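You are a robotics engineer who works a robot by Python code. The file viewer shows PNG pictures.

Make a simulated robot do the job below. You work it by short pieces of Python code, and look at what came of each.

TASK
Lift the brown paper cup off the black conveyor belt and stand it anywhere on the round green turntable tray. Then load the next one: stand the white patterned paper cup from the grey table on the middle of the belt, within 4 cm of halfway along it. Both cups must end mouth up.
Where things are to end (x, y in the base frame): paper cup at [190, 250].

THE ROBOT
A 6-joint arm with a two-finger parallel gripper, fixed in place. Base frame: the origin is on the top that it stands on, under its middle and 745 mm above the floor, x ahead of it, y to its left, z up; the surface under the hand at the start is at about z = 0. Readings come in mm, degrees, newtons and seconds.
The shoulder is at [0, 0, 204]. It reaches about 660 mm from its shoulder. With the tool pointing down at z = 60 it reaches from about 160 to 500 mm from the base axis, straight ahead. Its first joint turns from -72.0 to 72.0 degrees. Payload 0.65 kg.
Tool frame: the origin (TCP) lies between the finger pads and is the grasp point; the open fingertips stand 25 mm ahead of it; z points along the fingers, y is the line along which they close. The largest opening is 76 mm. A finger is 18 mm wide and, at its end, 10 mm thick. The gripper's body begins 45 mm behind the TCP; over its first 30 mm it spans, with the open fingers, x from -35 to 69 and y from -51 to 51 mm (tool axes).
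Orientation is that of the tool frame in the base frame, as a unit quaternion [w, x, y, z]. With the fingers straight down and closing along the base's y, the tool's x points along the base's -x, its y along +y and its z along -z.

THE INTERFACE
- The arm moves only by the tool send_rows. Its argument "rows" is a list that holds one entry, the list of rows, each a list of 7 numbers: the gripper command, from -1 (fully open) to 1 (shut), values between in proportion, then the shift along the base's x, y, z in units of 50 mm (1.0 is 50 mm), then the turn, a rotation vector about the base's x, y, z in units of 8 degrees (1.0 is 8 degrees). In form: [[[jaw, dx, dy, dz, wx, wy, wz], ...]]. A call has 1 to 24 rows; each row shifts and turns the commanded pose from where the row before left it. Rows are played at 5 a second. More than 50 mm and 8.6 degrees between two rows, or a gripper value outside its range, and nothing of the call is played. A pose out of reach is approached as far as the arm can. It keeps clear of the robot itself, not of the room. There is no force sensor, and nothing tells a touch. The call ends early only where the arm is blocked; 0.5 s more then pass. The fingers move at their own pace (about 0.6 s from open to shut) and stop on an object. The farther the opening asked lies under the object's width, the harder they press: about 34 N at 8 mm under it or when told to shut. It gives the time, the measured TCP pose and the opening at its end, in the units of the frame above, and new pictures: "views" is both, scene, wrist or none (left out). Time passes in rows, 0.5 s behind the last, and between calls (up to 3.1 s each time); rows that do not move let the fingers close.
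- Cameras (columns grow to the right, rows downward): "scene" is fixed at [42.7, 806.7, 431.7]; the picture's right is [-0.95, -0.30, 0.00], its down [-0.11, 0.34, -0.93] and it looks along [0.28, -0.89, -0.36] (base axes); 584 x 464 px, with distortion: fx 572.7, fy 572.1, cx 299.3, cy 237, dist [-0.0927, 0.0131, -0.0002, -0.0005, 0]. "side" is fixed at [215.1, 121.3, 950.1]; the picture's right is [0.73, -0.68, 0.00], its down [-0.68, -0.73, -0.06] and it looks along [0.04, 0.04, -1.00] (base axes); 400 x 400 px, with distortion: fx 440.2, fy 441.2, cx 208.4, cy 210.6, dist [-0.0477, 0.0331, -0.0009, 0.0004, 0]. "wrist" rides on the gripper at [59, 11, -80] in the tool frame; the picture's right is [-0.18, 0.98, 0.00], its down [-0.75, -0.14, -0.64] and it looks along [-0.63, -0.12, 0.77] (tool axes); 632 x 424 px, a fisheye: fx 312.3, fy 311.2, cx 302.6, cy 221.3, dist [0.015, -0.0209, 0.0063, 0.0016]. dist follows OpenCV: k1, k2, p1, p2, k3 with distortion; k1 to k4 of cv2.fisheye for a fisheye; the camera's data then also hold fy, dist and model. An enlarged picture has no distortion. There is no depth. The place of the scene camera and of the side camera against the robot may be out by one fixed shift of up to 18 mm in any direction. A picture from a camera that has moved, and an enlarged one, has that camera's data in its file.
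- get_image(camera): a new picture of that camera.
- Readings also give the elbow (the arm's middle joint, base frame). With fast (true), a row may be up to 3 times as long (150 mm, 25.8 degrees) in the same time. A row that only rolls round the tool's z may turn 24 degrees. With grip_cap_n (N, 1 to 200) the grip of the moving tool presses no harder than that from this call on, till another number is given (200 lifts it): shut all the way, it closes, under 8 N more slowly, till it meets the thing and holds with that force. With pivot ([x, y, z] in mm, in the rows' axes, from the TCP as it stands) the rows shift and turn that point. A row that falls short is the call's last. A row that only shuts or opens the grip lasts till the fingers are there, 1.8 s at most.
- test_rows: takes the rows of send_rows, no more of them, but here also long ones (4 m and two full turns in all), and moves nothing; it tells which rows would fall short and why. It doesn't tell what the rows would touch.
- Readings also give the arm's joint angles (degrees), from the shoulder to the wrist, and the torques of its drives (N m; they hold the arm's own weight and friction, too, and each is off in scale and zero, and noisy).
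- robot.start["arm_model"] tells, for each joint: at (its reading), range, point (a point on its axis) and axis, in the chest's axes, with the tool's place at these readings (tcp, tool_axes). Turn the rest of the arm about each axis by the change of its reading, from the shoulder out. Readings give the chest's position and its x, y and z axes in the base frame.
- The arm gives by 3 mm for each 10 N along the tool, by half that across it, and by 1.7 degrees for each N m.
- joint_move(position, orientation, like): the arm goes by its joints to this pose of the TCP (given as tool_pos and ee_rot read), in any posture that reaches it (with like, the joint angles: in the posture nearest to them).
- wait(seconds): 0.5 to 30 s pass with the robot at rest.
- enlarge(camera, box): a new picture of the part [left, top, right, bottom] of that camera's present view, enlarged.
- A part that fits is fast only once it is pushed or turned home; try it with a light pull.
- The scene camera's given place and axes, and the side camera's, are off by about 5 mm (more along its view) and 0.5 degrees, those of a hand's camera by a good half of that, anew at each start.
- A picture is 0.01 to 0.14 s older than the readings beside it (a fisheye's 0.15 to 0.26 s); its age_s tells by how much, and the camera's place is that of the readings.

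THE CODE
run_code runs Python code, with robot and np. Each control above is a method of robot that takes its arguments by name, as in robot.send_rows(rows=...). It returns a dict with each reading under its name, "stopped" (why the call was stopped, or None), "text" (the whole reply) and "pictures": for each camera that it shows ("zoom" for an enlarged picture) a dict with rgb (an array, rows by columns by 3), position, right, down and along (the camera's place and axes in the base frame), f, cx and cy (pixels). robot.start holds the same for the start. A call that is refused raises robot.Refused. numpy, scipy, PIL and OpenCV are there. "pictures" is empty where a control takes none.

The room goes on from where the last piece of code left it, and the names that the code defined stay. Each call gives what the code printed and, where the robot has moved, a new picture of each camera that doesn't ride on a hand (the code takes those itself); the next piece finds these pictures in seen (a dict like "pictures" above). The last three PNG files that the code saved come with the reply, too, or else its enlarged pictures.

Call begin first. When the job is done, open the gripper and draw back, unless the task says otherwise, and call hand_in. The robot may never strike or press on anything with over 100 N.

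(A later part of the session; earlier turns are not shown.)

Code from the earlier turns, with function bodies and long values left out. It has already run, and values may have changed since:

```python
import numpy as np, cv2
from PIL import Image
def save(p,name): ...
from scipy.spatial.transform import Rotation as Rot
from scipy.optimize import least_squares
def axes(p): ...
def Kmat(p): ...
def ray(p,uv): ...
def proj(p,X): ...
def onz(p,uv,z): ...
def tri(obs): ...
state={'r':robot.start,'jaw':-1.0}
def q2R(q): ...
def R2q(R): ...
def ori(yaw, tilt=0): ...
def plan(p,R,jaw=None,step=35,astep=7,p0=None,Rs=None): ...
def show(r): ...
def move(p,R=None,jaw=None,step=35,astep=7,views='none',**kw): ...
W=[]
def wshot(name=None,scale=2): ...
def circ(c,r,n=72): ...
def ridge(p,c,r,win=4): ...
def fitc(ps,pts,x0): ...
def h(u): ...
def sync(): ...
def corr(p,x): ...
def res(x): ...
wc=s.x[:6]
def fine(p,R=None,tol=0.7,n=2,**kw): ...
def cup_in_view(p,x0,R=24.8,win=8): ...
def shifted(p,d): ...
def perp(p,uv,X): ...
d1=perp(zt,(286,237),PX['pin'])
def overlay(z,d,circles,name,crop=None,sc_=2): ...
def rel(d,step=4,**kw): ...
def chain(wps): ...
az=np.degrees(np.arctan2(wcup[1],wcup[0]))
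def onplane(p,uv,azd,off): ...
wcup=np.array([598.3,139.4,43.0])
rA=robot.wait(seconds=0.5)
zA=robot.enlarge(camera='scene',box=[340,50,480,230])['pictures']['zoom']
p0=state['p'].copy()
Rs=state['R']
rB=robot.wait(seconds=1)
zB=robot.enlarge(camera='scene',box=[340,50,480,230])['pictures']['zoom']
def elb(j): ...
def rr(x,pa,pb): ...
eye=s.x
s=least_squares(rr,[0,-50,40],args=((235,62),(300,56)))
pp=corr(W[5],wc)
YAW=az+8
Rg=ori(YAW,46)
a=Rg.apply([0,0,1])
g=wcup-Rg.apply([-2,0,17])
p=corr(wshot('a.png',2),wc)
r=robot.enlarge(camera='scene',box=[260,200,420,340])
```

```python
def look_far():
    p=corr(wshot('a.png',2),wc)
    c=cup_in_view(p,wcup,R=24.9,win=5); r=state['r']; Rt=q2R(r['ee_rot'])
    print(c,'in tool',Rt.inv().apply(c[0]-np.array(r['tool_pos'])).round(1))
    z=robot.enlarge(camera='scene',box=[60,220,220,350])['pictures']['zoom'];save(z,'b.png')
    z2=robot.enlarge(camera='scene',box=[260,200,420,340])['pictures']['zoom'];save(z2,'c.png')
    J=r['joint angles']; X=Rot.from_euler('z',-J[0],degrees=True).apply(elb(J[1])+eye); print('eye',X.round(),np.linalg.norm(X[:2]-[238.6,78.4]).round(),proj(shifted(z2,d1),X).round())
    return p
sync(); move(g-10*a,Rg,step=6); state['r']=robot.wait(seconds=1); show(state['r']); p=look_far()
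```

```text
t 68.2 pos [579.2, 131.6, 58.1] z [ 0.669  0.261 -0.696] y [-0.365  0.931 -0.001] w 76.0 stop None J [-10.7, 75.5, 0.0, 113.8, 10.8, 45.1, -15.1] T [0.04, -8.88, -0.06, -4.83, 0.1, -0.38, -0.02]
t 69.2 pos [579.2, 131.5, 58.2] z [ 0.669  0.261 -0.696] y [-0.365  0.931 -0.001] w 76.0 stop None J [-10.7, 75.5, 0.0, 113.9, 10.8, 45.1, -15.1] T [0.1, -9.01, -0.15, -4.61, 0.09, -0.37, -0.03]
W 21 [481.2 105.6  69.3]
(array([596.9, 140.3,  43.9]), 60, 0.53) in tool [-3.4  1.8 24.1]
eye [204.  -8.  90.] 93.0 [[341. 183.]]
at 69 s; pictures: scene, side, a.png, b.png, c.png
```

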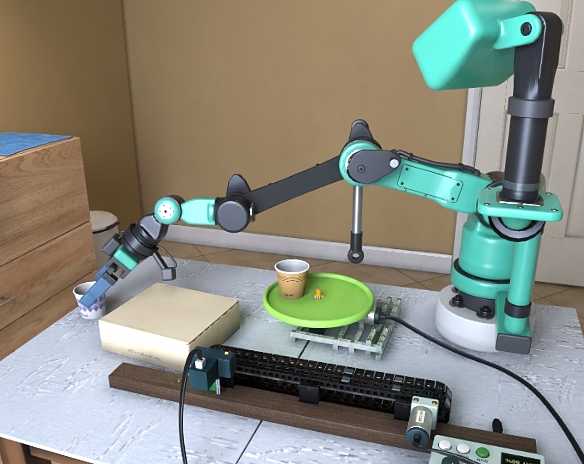

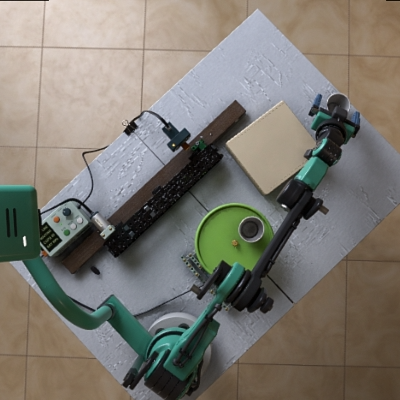

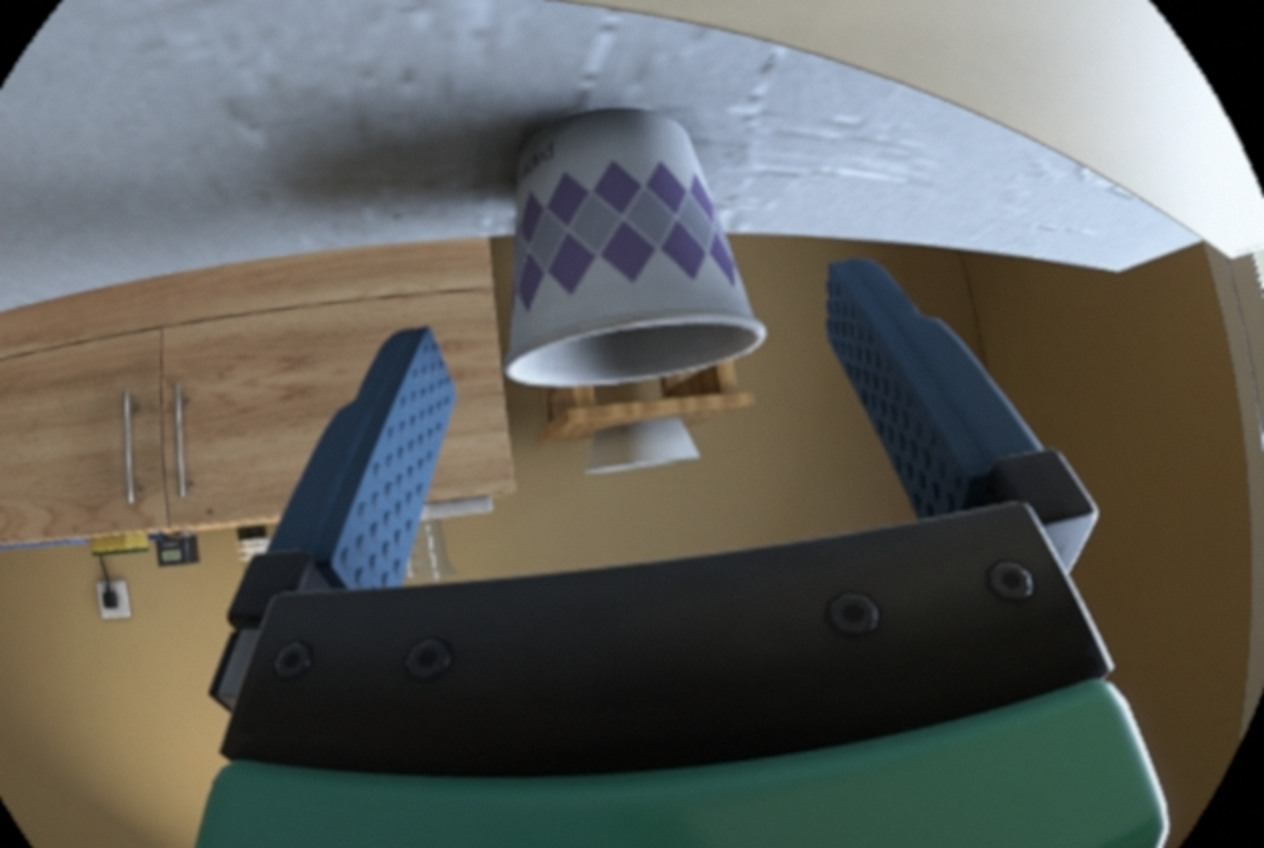

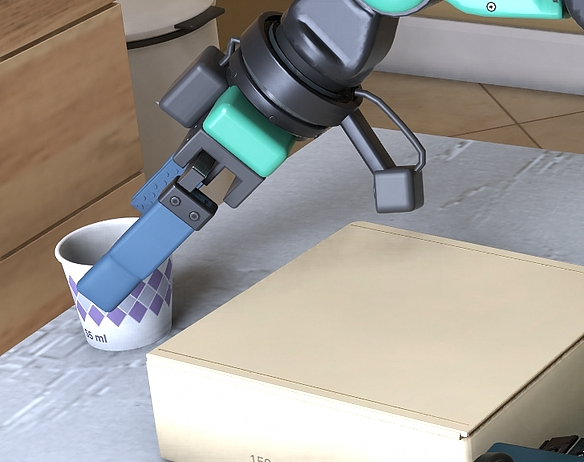

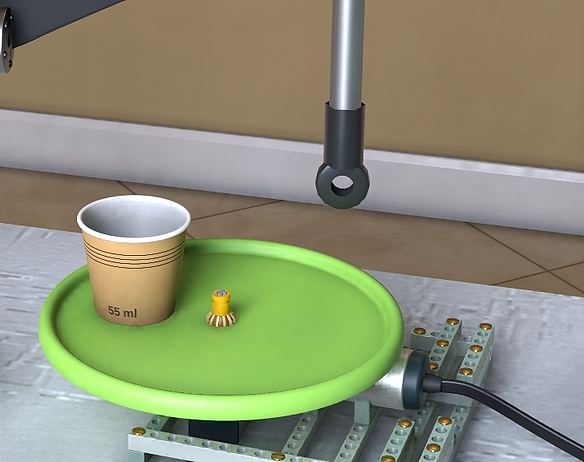

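```python
rel(Rg.apply([-1.5,1.0,8.0]),step=3); p=look_far()
```

```text
t 70.0 pos [583.8, 135.7, 53.0] z [ 0.669  0.261 -0.696] y [-0.365  0.931 -0.001] w 76.0 stop None J [-11.1, 79.2, 0.0, 111.4, 10.5, 45.1, -14.7] T [0.35, -9.39, -0.03, -4.54, 0.14, -0.39, -0.06]
t 70.5 pos [583.7, 135.4, 53.1] z [ 0.669  0.261 -0.696] y [-0.365  0.931 -0.001] w 76.0 stop None J [-11.0, 79.1, 0.0, 111.4, 10.5, 45.1, -14.7] T [0.06, -9.35, -0.03, -4.62, 0.08, -0.38, -0.02]
W 22 [487.9 108.5  64.2]
(array([598.3, 139.5,  43.5]), 56, 0.63) in tool [-3.6 -1.5 17.5]
eye [207.  -6.  78.] 91.0 [[334. 207.]]
at 71 s; pictures: scene, side, a.png, b.png, c.png
```

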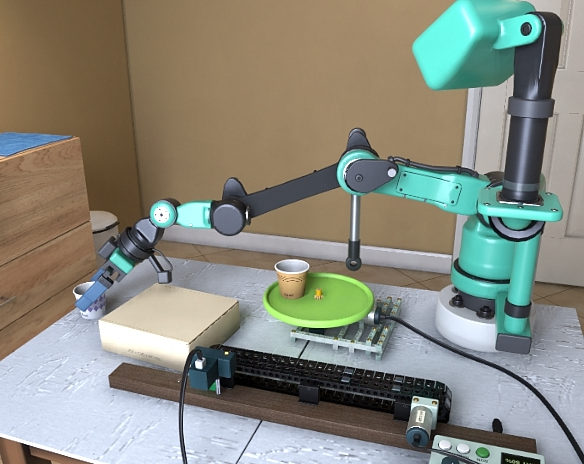

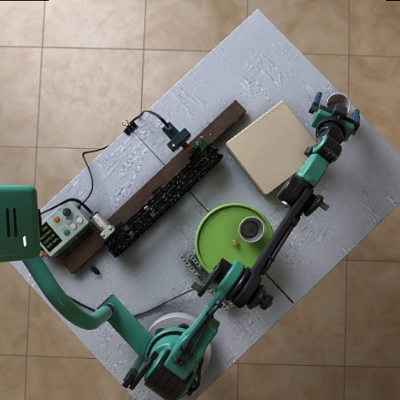

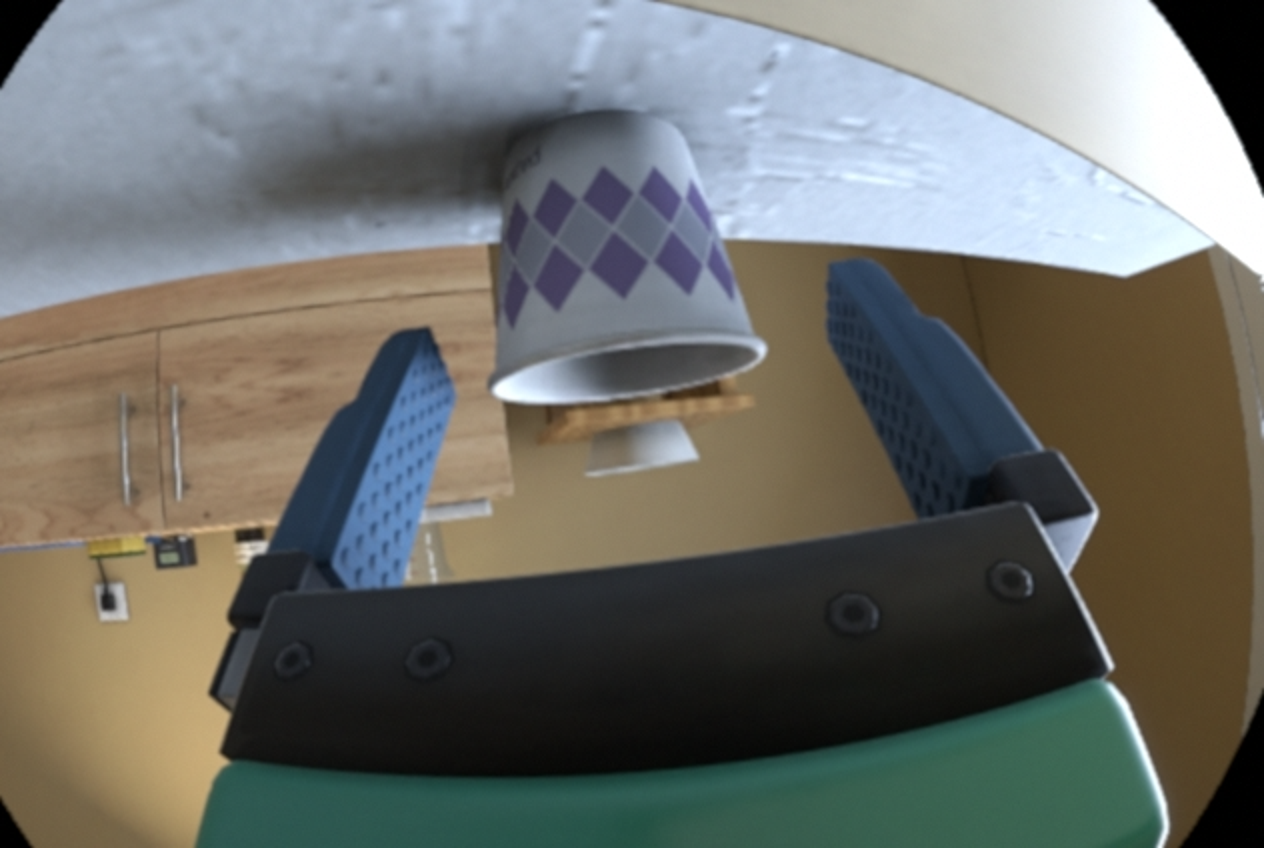

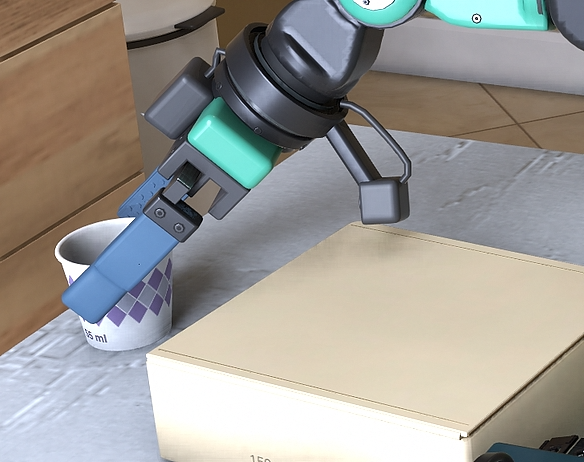

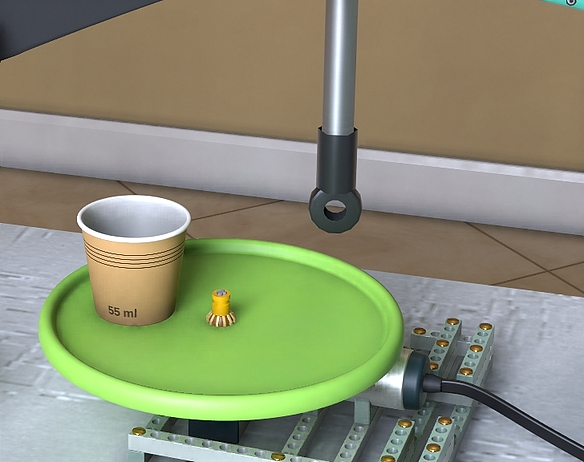

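```python
r=robot.send_rows(rows=[[[-0.6,0,0,0,0,0,0]]],grip_cap_n=2.5); show(r)
r=robot.send_rows(rows=[[[-0.22,0,0,0,0,0,0]]*4]); show(r); state['jaw']=-0.22
state['r']=robot.wait(seconds=1); show(state['r']); grip2=state['r']; p=look_far(); pg=p
```

```text
t 71.9 pos [585.3, 137.3, 52.5] z [ 0.67   0.257 -0.697] y [-0.359  0.934 -0.   ] w 60.8 stop None J [-11.2, 79.0, 0.0, 111.6, 9.9, 45.0, -13.9] T [0.38, -9.22, -0.06, -4.65, -0.01, -0.46, 0.02]
t 74.0 pos [585.3, 137.1, 52.7] z [ 0.67   0.259 -0.696] y [-0.36   0.933  0.002] w 48.6 stop None J [-11.2, 78.9, 0.0, 111.6, 10.0, 44.9, -13.9] T [0.06, -9.31, -0.04, -4.54, 0.13, -0.38, -0.02]
t 75.0 pos [585.3, 137.1, 52.7] z [ 0.67   0.259 -0.696] y [-0.36   0.933  0.002] w 45.1 stop None J [-11.2, 78.9, 0.0, 111.6, 10.0, 44.9, -13.9] T [0.07, -9.28, -0.02, -4.54, 0.1, -0.38, -0.03]
W 23 [489.  110.5  64.9]
(array([620.2, 149.3,  40.5]), 35, 1.12) in tool [-17.   -1.2  35. ]
eye [207.  -6.  79.] 90.0 [[334. 206.]]
at 75 s; pictures: scene, side, a.png, b.png, c.png
```

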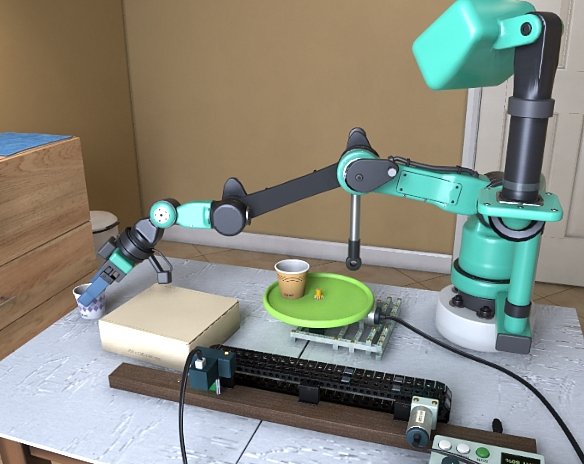

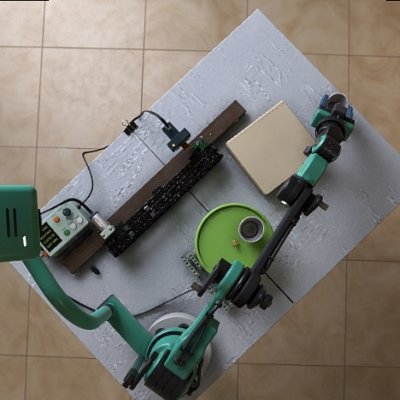

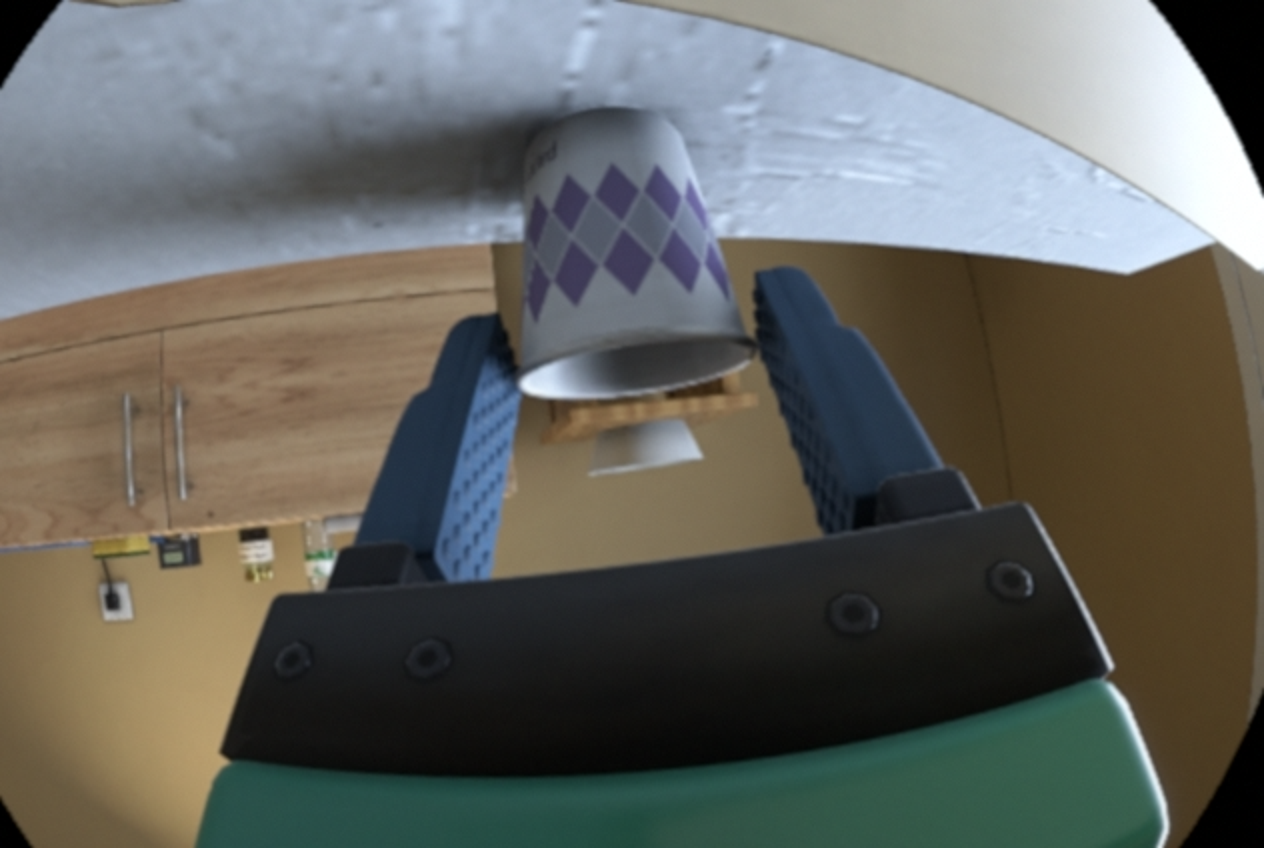

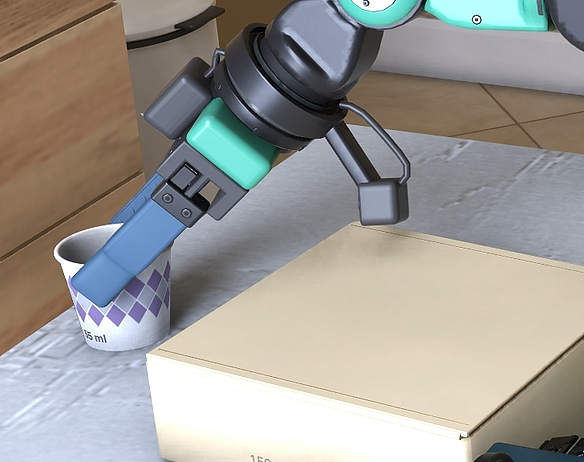

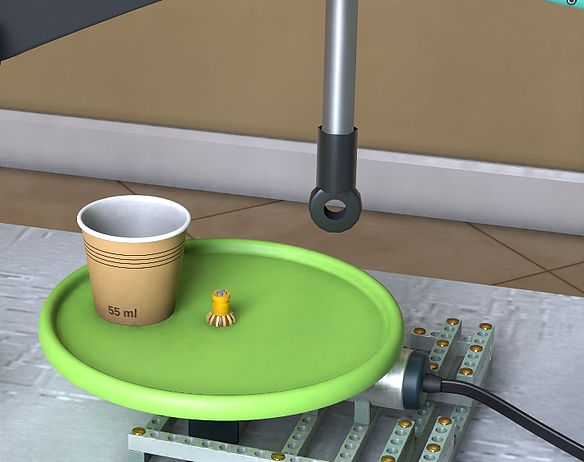

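```python
rel([-2,-0.5,12],step=4)
p=corr(wshot('a.png',2),wc)
z=robot.enlarge(camera='scene',box=[60,220,220,350])['pictures']['zoom'];save(z,'b.png')
```

```text
t 76.8 pos [581.5, 134.4, 64.9] z [ 0.67   0.259 -0.696] y [-0.36   0.933  0.002] w 47.4 stop None J [-11.1, 75.5, 0.0, 111.4, 10.0, 44.9, -14.0] T [-0.05, -9.01, -0.02, -4.6, 0.08, -0.35, 0.0]
t 77.3 pos [581.4, 134.4, 65.0] z [ 0.67   0.259 -0.696] y [-0.36   0.933  0.002] w 45.2 stop None J [-11.1, 75.5, 0.0, 111.5, 10.1, 44.9, -14.0] T [0.05, -9.39, -0.11, -4.54, 0.11, -0.38, -0.02]
W 24 [486.1 109.2  76.4]
at 77 s; pictures: scene, side, a.png, b.png
```

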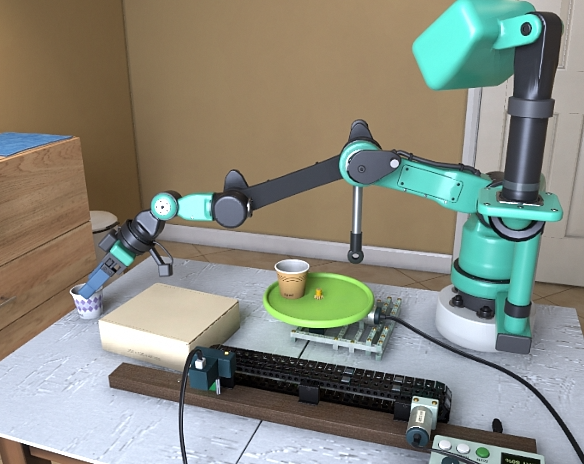

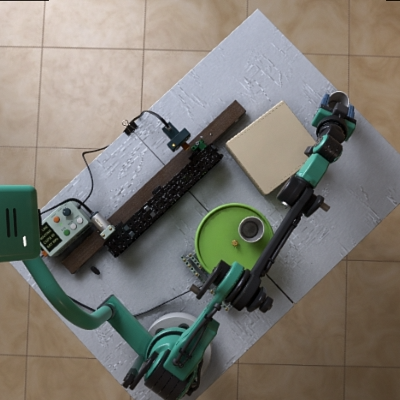

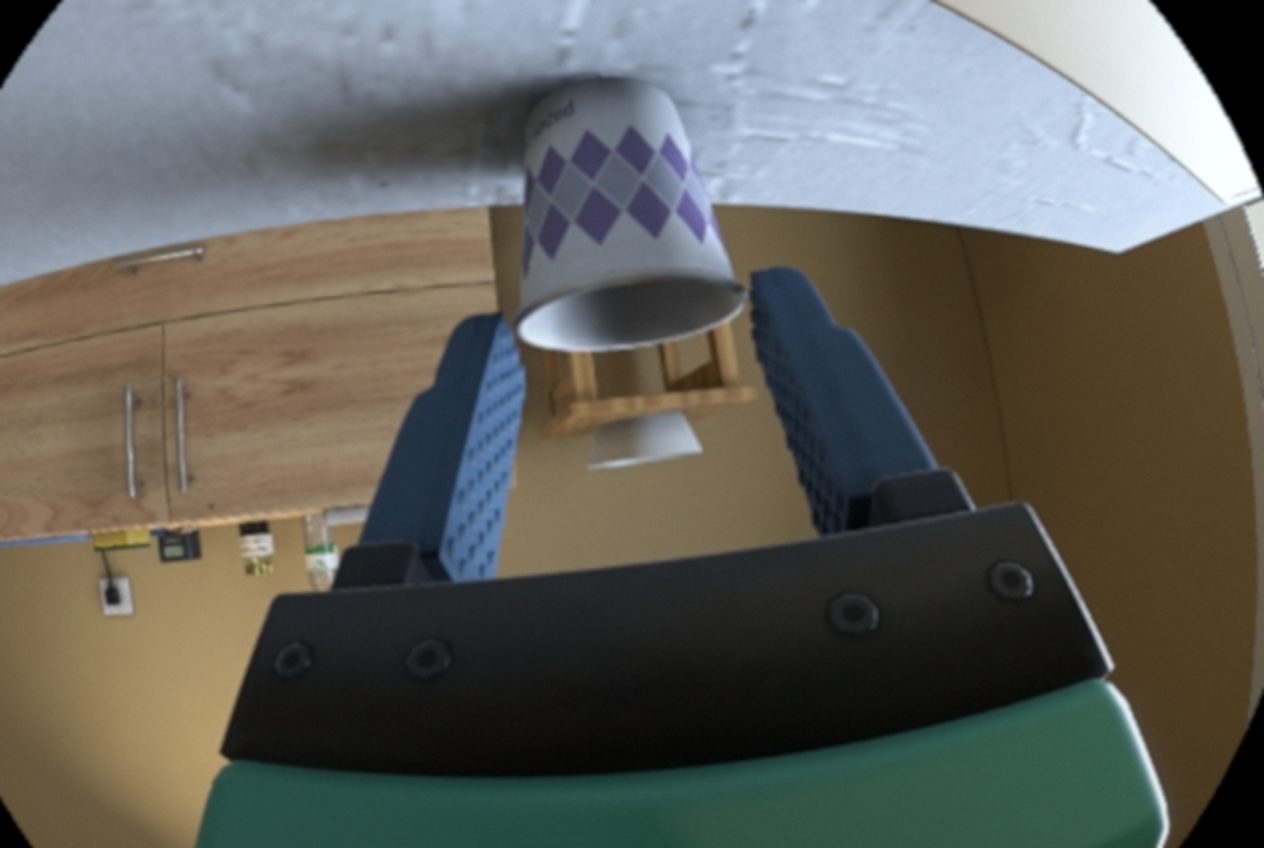

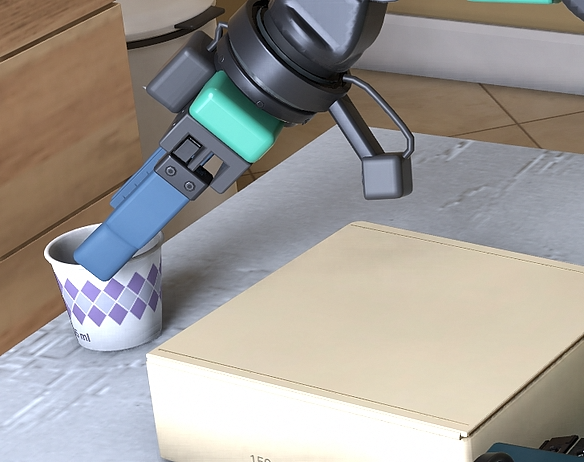

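```python
print(grip2['text'])
r=robot.send_rows(rows=[[[-1,0,0,0,0,0,0]]*3]); show(r); state['jaw']=-1.0
state['r']=robot.wait(seconds=0.5); show(state['r'])
wcup=np.array([601.5,140.5,43.2]); p=look_far()
```

```text
clock: 75.0
tool_pos: [585.3, 137.1, 52.7]
ee_rot: [0.383, -0.168, 0.905, 0.072]
gripper_width: 45.1
joint angles: [-11.2, 78.9, 0.0, 111.6, 10.0, 44.9, -13.9]
joint torques: [0.07, -9.28, -0.02, -4.54, 0.1, -0.38, -0.03]
elbow: [192.4, 36.5, 244.8]
chest position: [-0.6, -0.3, 203.7]
chest axes: [[1.0, 0.0, 0.0], [0.0, 1.0, 0.0], [0.0, 0.0, 1.0]]
t 78.3 pos [581.4, 134.4, 65.0] z [ 0.67   0.259 -0.696] y [-0.36   0.933  0.002] w 76.0 stop None J [-11.1, 75.5, 0.0, 111.5, 10.1, 44.9, -14.0] T [0.03, -9.11, -0.03, -4.68, 0.09, -0.37, -0.02]
t 78.8 pos [581.4, 134.4, 65.0] z [ 0.67   0.259 -0.696] y [-0.36   0.933  0.002] w 76.0 stop None J [-11.1, 75.5, 0.0, 111.5, 10.1, 44.9, -14.0] T [0.02, -9.11, -0.01, -4.59, 0.09, -0.38, -0.02]
W 25 [486.1 109.2  76.5]
(array([603.2, 142.2,  42.9]), 41, 0.78) in tool [-0.2 -0.6 32. ]
eye [204.  -7.  90.] 92.0 [[340. 184.]]
at 79 s; pictures: scene, side, a.png, b.png, c.png
```

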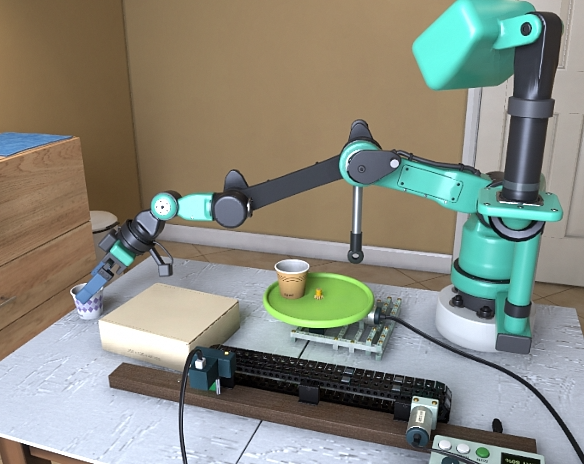

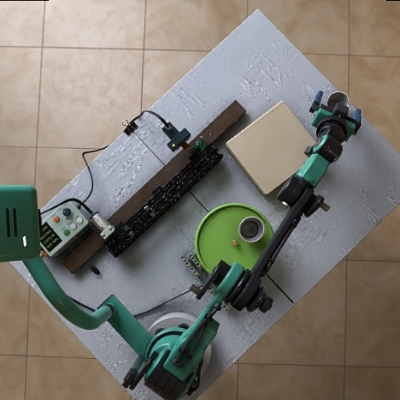

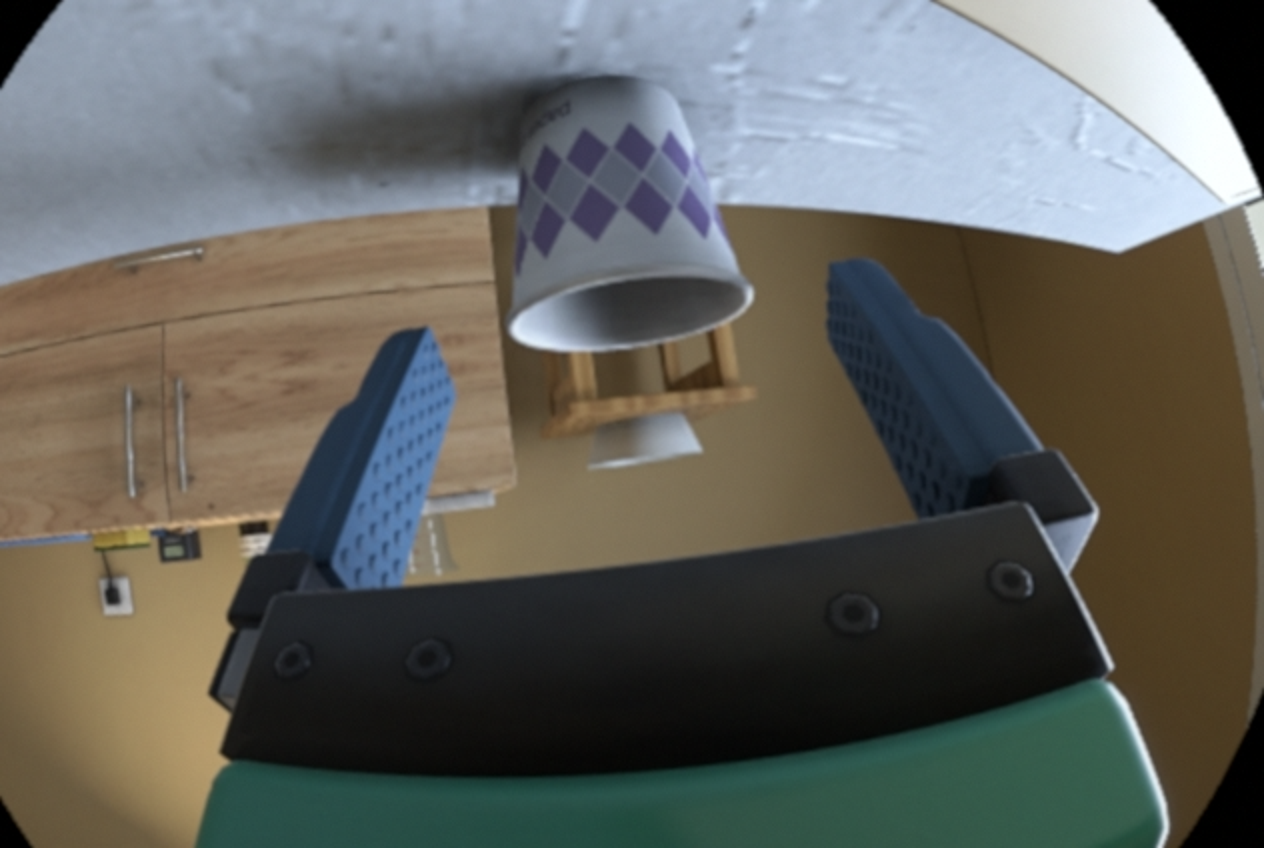

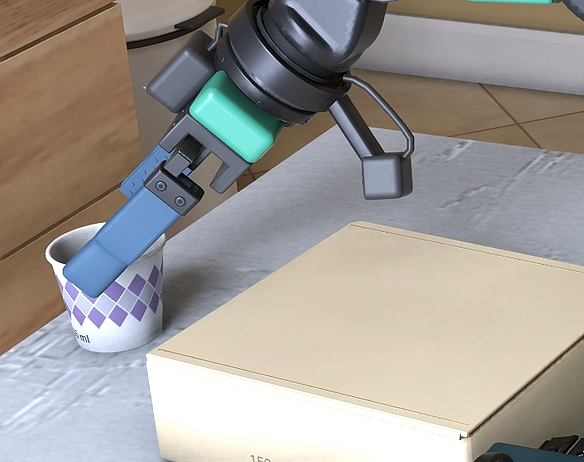

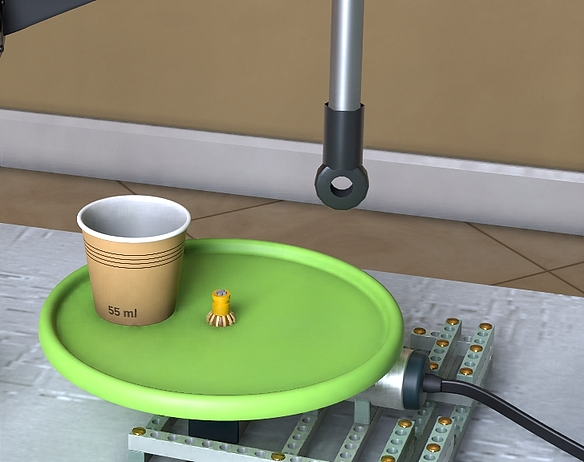

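```python
rel(-30*a+np.array([0,0,12]),step=10)
p=corr(wshot(),wc); c=cup_in_view(p,[603,142,43],R=24.9,win=5); print(c)
def jaw(v,n=1,**kw):
    r=robot.send_rows(rows=[[[v,0,0,0,0,0,0]]*n],**kw); state['jaw']=v; state['r']=r; print('jaw',v,'t',r['clock'],'w',r['gripper_width']); return r
def ww(s=0.5):
    r=robot.wait(seconds=s); state['r']=r; print('wait t',r['clock'],'w',r['gripper_width']); return r
jaw(-0.6); ww(); jaw(-0.22,4); ww(1); ww()
r=robot.send_rows(rows=[[[-0.22,0,0,0.02,0,0,0]]]); print(r['clock'],r['gripper_width'],r['text'][:200]); ww(); ww(); ww()
r=robot.send_rows(rows=[[[-0.22,0,0,-0.02,0,0,0]]]); print(r['clock'],r['gripper_width']); ww(); ww(); ww()
jaw(-1,3); ww()
```

```text
t 80.0 pos [563.8, 128.2, 99.9] z [ 0.671  0.258 -0.695] y [-0.359  0.933 -0.001] w 76.0 stop None J [-10.7, 62.5, 0.0, 114.2, 10.5, 45.0, -14.6] T [0.28, -8.18, -0.08, -4.55, 0.15, -0.37, -0.04]
t 80.5 pos [564.0, 128.3, 99.7] z [ 0.67   0.259 -0.696] y [-0.36   0.933  0.002] w 76.0 stop None J [-10.7, 62.5, 0.0, 114.2, 10.5, 45.0, -14.6] T [-0.03, -8.45, -0.05, -4.59, 0.08, -0.38, -0.02]
W 26 [467.6 102.  110.4]
(array([605.2, 143.6,  41.8]), 64, 0.67)
jaw -0.6 t 81.9 w 59.9
wait t 82.4 w 59.9
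jaw -0.22 t 85.0 w 49.0
wait t 86.0 w 46.1
wait t 86.5 w 46.1
87.1 46.1 clock: 87.1
tool_pos: [562.9, 127.2, 100.0]
ee_rot: [0.383, -0.168, 0.905, 0.072]
gripper_width: 46.1
joint angles: [-10.7, 62.3, 0.0, 113.9, 10.5, 45.0, -14.6]
joint torques: [0.08, -8.82, -0.11, -4.
wait t 87.6 w 46.1
wait t 88.1 w 46.1
wait t 88.6 w 46.1
89.1 46.1
wait t 89.6 w 46.1
wait t 90.1 w 46.1
wait t 90.6 w 46.1
jaw -1 t 91.8 w 75.8
wait t 92.3 w 75.8
at 92 s; pictures: scene, side
```

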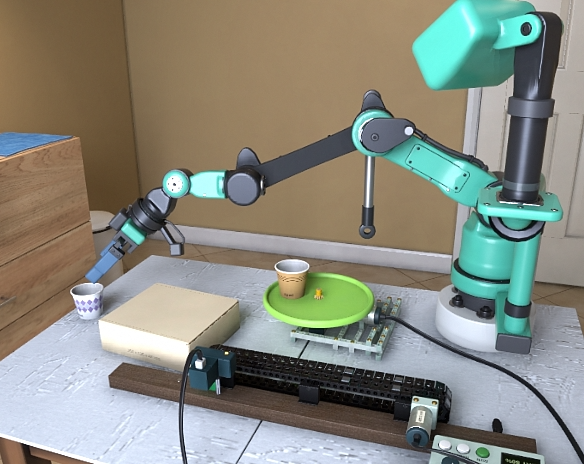

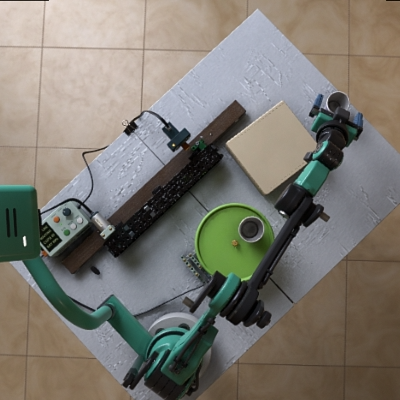

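```python
p=corr(wshot(),wc)
u=ridge(p,[603,142,43.2],24.9,win=4)
im=cv2.resize(p['rgb'],None,fx=6,fy=6,interpolation=cv2.INTER_CUBIC)
for q in u: cv2.circle(im,(int((q[0]+.5)*6),int((q[1]+.5)*6)),2,(255,0,0),-1)
for q in proj(p,circ([603,142,43.2],24.9)): cv2.circle(im,(int((q[0]+.5)*6),int((q[1]+.5)*6)),2,(0,255,0),-1)
Image.fromarray(im[50:900,1400:2400]).save('a.png')
Q=onz(p,u,43.2); s=least_squares(lambda y:np.linalg.norm(Q[:,:2]-y[:2],axis=1)-y[2],[603,142,25],loss='soft_l1',f_scale=.3); print(s.x,np.std(s.fun))
z=robot.enlarge(camera='scene',box=[55,265,125,330])['pictures']['zoom'];save(z,'b.png')
z=robot.enlarge(camera='side',box=[305,70,375,140])['pictures']['zoom'];save(z,'c.png')
```

```text
W 27 [467.3 101.6 109.8]
[600.83204195 141.26262236  24.24837774] 0.5857443533327962
at 92 s; pictures: a.png, b.png, c.png
```

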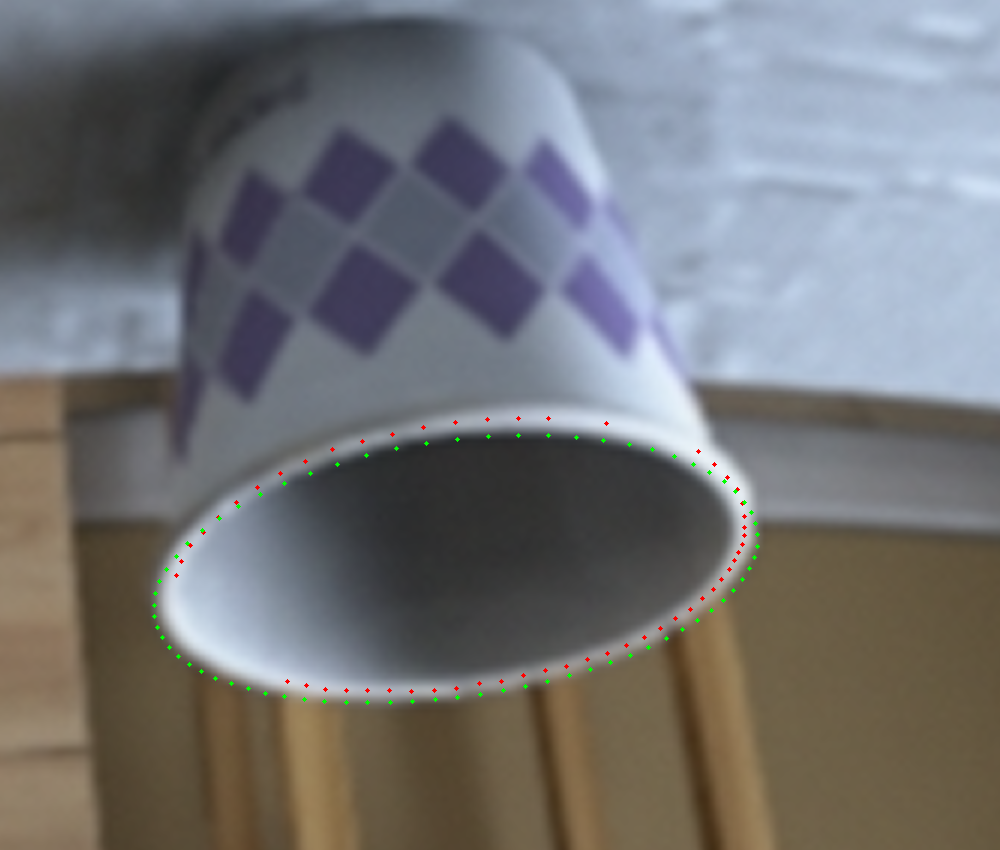

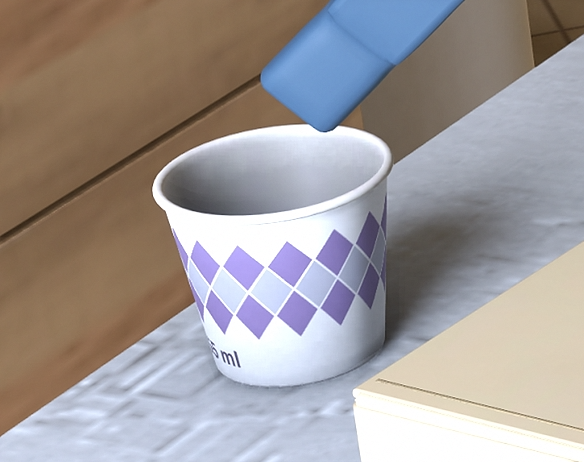

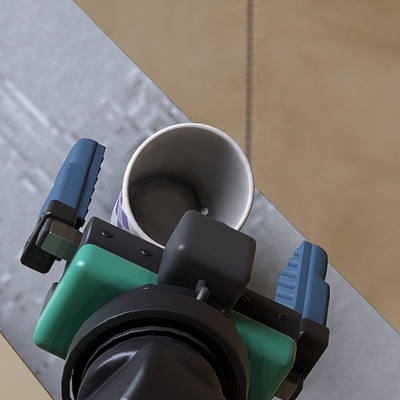

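```python
wcup=np.array([601.5,141.5,43.2]); YAW=23.2; Rg=ori(YAW,46); a=Rg.apply([0,0,1]); g=wcup-Rg.apply([-2.5,0,16.5]); print(g)
sync(); move(g-12*a,Rg,step=8); state['r']=robot.wait(seconds=0.5); show(state['r'])
sync(); d=g-state['p']; print(d)
move(g-2*a,Rg,step=3); state['r']=robot.wait(seconds=0.5); show(state['r'])
p=look_far(); print(q2R(state['r']['ee_rot']).inv().apply(wcup-state['r']['tool_pos']))
```

```text
[588.99447194 136.14012383  52.86351361]
t 93.9 pos [581.3, 130.6, 60.6] z [ 0.663  0.285 -0.693] y [-0.394  0.919  0.   ] w 75.8 stop None J [-10.1, 75.8, 0.0, 113.0, 13.5, 45.3, -18.8] T [0.36, -8.94, -0.07, -4.79, 0.14, -0.34, -0.05]
t 94.4 pos [581.3, 130.4, 60.8] z [ 0.663  0.285 -0.693] y [-0.394  0.919  0.   ] w 75.8 stop None J [-10.1, 75.7, 0.0, 113.0, 13.5, 45.3, -18.7] T [0.03, -9.24, -0.01, -4.67, 0.1, -0.38, -0.01]
[ 7.69447194  5.74012383 -7.93648639]
t 95.4 pos [586.6, 136.1, 54.0] z [ 0.663  0.285 -0.693] y [-0.394  0.919  0.   ] w 75.8 stop None J [-10.6, 80.1, 0.0, 110.3, 12.9, 45.2, -18.0] T [-0.17, -9.26, 0.04, -4.61, 0.08, -0.4, -0.01]
t 95.9 pos [586.5, 136.1, 53.9] z [ 0.663  0.285 -0.693] y [-0.394  0.919  0.   ] w 75.8 stop None J [-10.6, 80.0, 0.0, 110.4, 13.0, 45.2, -18.0] T [0.08, -9.29, -0.03, -4.64, 0.11, -0.37, -0.03]
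W 28 [491.  107.3  65.9]
(array([603.2, 145. ,  44.3]), 56, 1.0) in tool [-6.1  1.6 20.3]
eye [207.  -8.  75.] 92.0 [[333. 212.]]
[-3.30208028 -0.95239701 18.89018808]
at 96 s; pictures: scene, side, a.png, b.png, c.png
```

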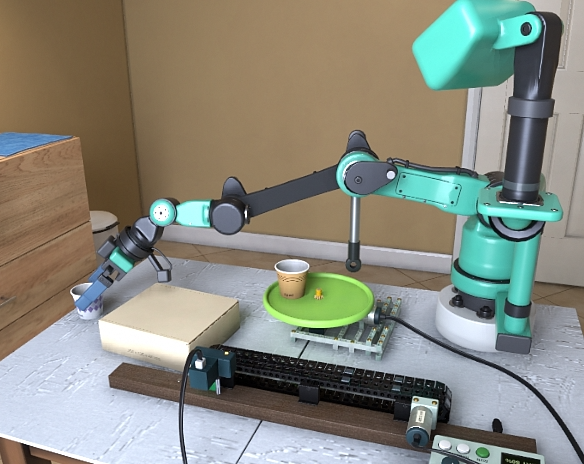

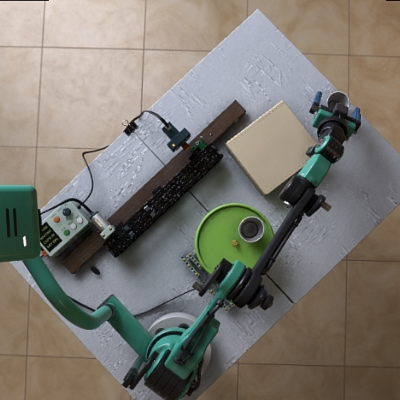

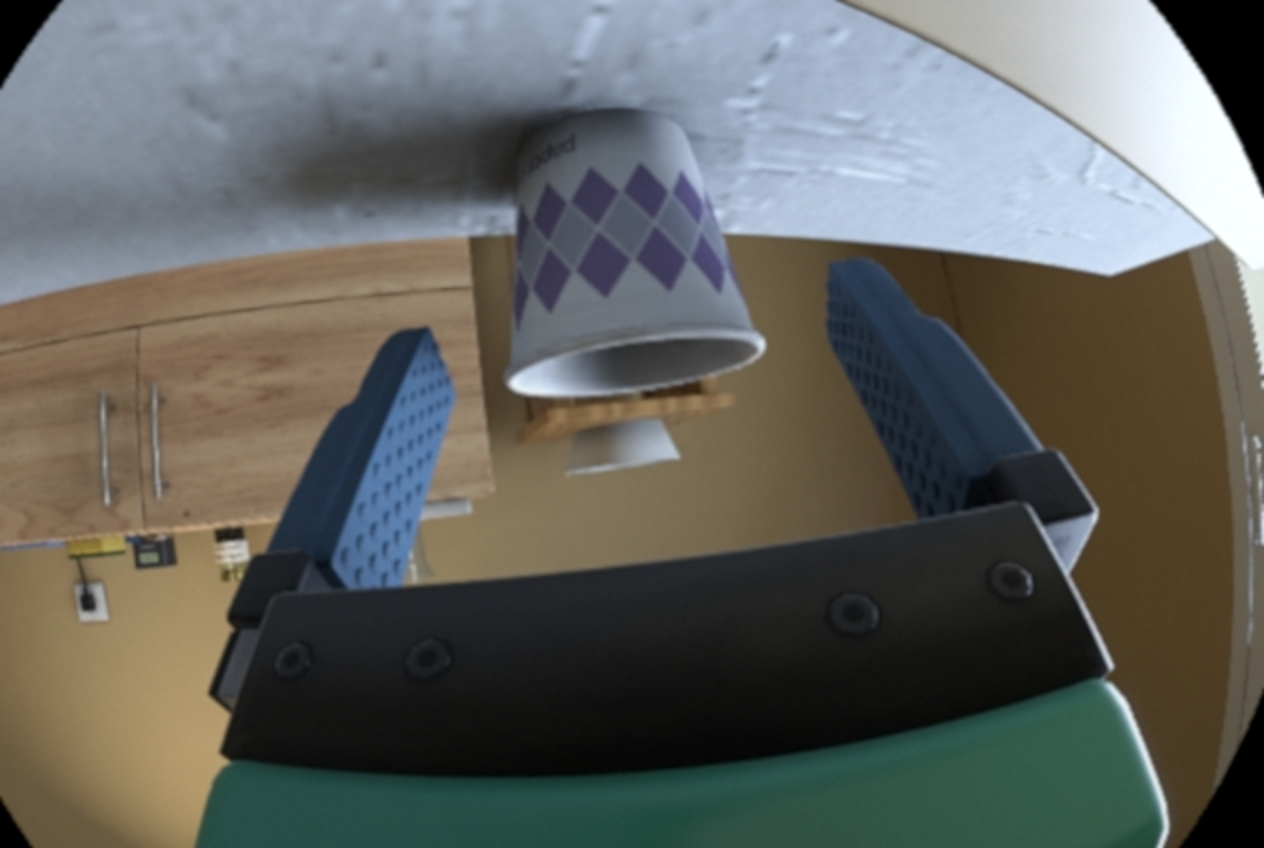

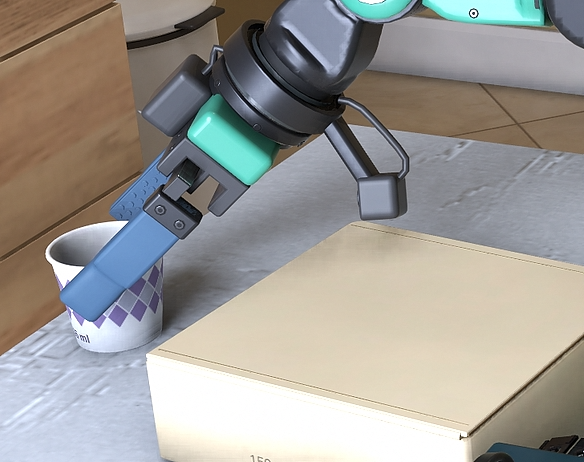

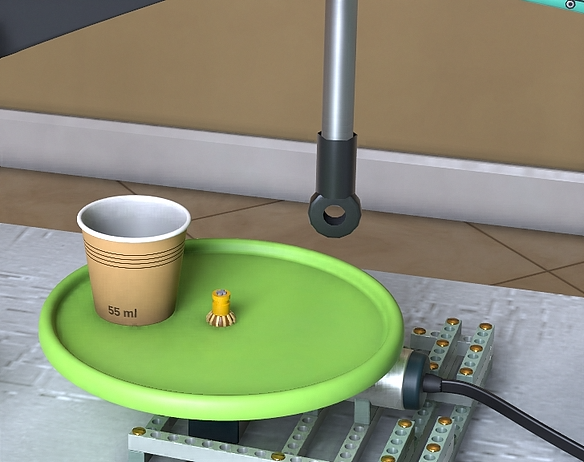

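```python
rel([2.9,1.2,-0.7],step=2)
print(q2R(state['r']['ee_rot']).inv().apply(wcup-state['r']['tool_pos']))
jaw(-0.5,1,grip_cap_n=1.5); ww()
r=jaw(1.0,1,grip_cap_n=1.5)
for i in range(5):
    if r['gripper_width']<43.5:
        print('too tight, easing'); jaw(-0.26,2); break
    r=ww()
show(state['r']); grip2=state['r']
p=look_far(); pg=p
```

```text
t 96.5 pos [589.1, 137.0, 53.9] z [ 0.663  0.285 -0.693] y [-0.394  0.919  0.   ] w 75.8 stop None J [-10.6, 82.0, 0.0, 108.3, 12.9, 45.2, -18.0] T [0.0, -9.18, -0.01, -4.54, 0.11, -0.39, -0.01]
t 97.0 pos [589.0, 137.0, 53.8] z [ 0.663  0.285 -0.693] y [-0.394  0.919  0.   ] w 75.8 stop None J [-10.6, 81.9, 0.0, 108.4, 12.9, 45.2, -18.0] T [0.03, -9.34, -0.13, -4.64, 0.1, -0.37, -0.02]
[-1.53738055 -0.79413227 16.9075668 ]
jaw -0.5 t 98.6 w 57.7
wait t 99.1 w 57.7
jaw 1.0 t 101.4 w 45.0
wait t 101.9 w 43.5
wait t 102.5 w 41.9
too tight, easing
jaw -0.26 t 103.0 w 47.9
t 103.0 pos [588.9, 136.8, 53.6] z [ 0.663  0.285 -0.693] y [-0.396  0.918 -0.   ] w 47.9 stop None J [-10.6, 81.9, 0.0, 108.4, 12.9, 45.3, -17.9] T [0.05, -9.25, -0.05, -4.69, 0.1, -0.37, -0.03]
W 29 [495.1 107.7  65.5]
(array([626.2, 152.4,  40.2]), 32, 0.56) in tool [-18.3  -0.4  38.4]
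eye [208.  -7.  68.] 91.0 [[331. 224.]]
at 103 s; pictures: scene, side, a.png, b.png, c.png
```

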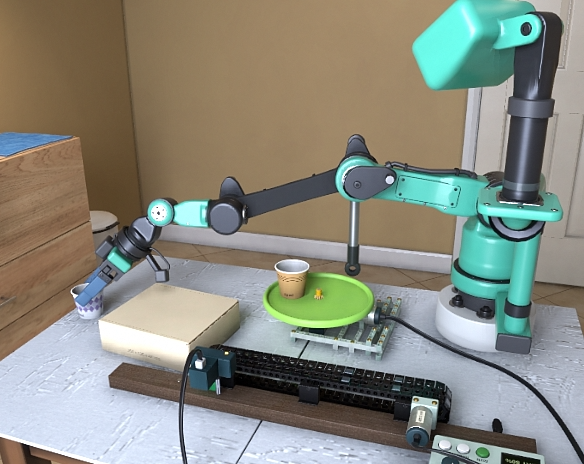

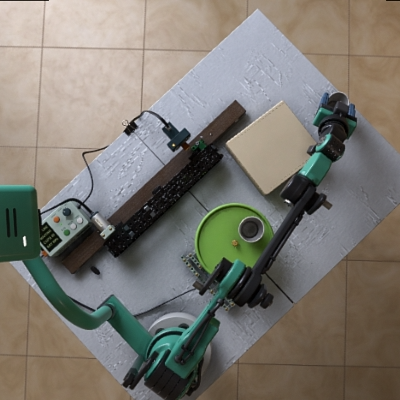

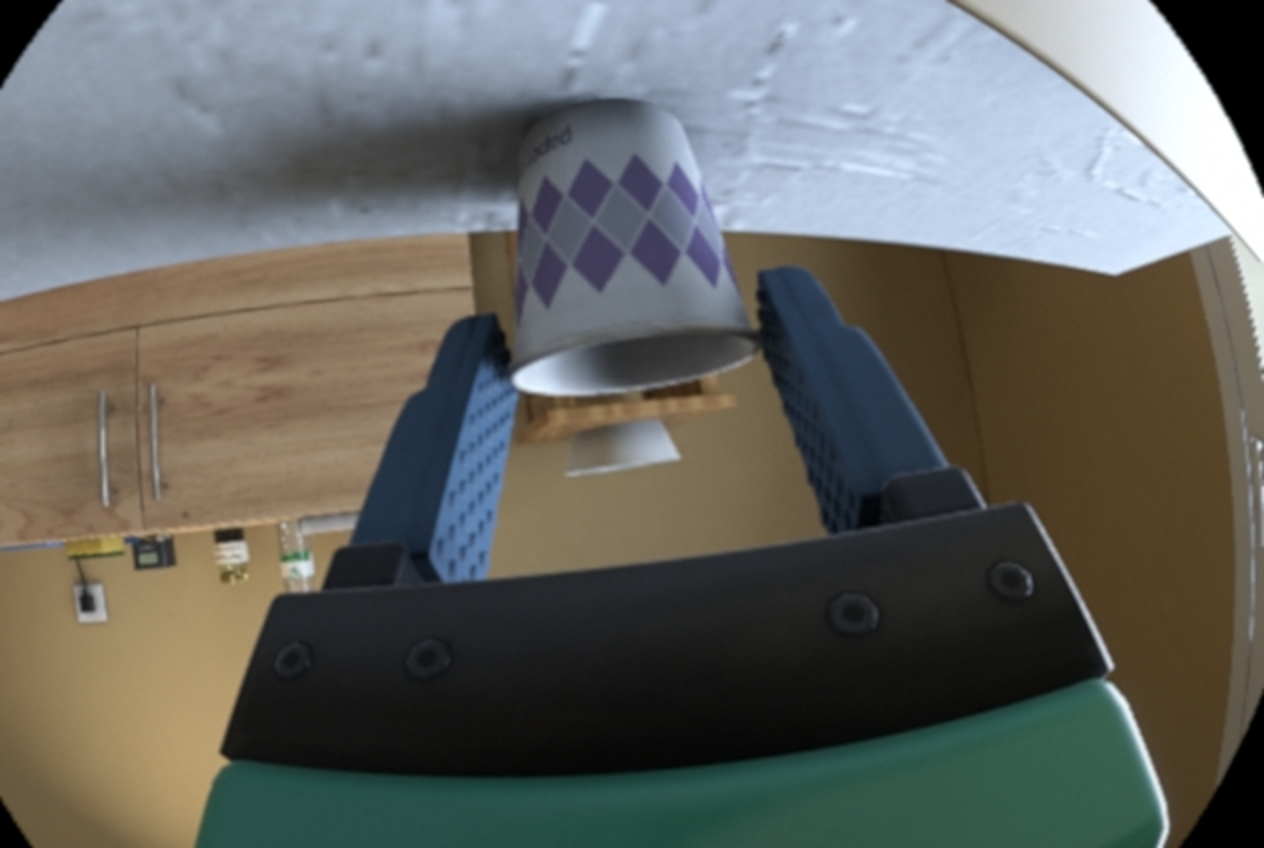

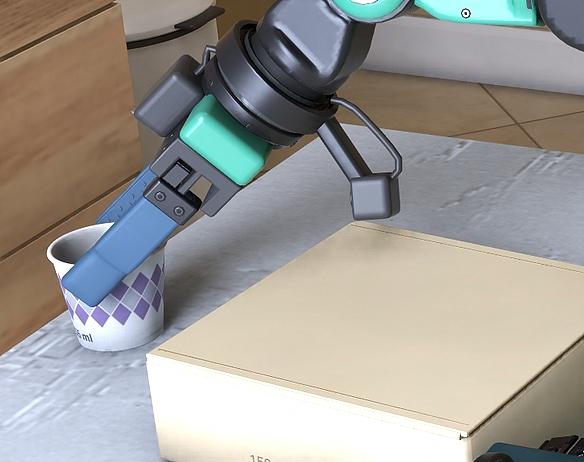

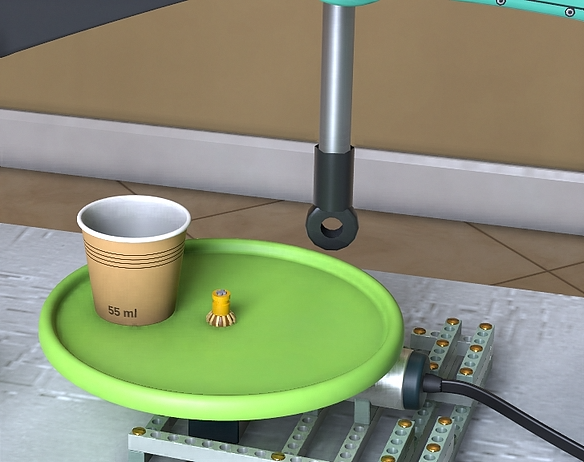

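```python
rel([-1.5,-0.4,5],step=2)
p=corr(wshot(),wc)
def pair(pa,pb,name):
    A=[cv2.resize(q['rgb'][30:230,220:420],None,fx=3,fy=3,interpolation=cv2.INTER_CUBIC) for q in (pa,pb)]
    Image.fromarray(np.hstack(A)).save(name)
pair(pg,p,'a.png')
z=robot.enlarge(camera='scene',box=[60,220,220,350])['pictures']['zoom'];save(z,'b.png')
```

```text
t 103.9 pos [589.2, 135.9, 57.7] z [ 0.663  0.285 -0.693] y [-0.396  0.918 -0.   ] w 47.9 stop None J [-10.6, 80.2, 0.0, 108.9, 12.9, 45.3, -18.0] T [0.05, -8.8, -0.07, -4.84, 0.1, -0.34, -0.01]
t 104.4 pos [587.1, 136.6, 60.0] z [ 0.663  0.285 -0.693] y [-0.396  0.918 -0.   ] w 47.9 stop None J [-10.7, 80.0, 0.0, 108.8, 12.8, 45.3, -17.8] T [-0.28, -9.49, 0.0, -4.85, 0.01, -0.4, 0.03]
W 30 [492.7 107.1  69.6]
at 104 s; pictures: scene, side, a.png, b.png
```

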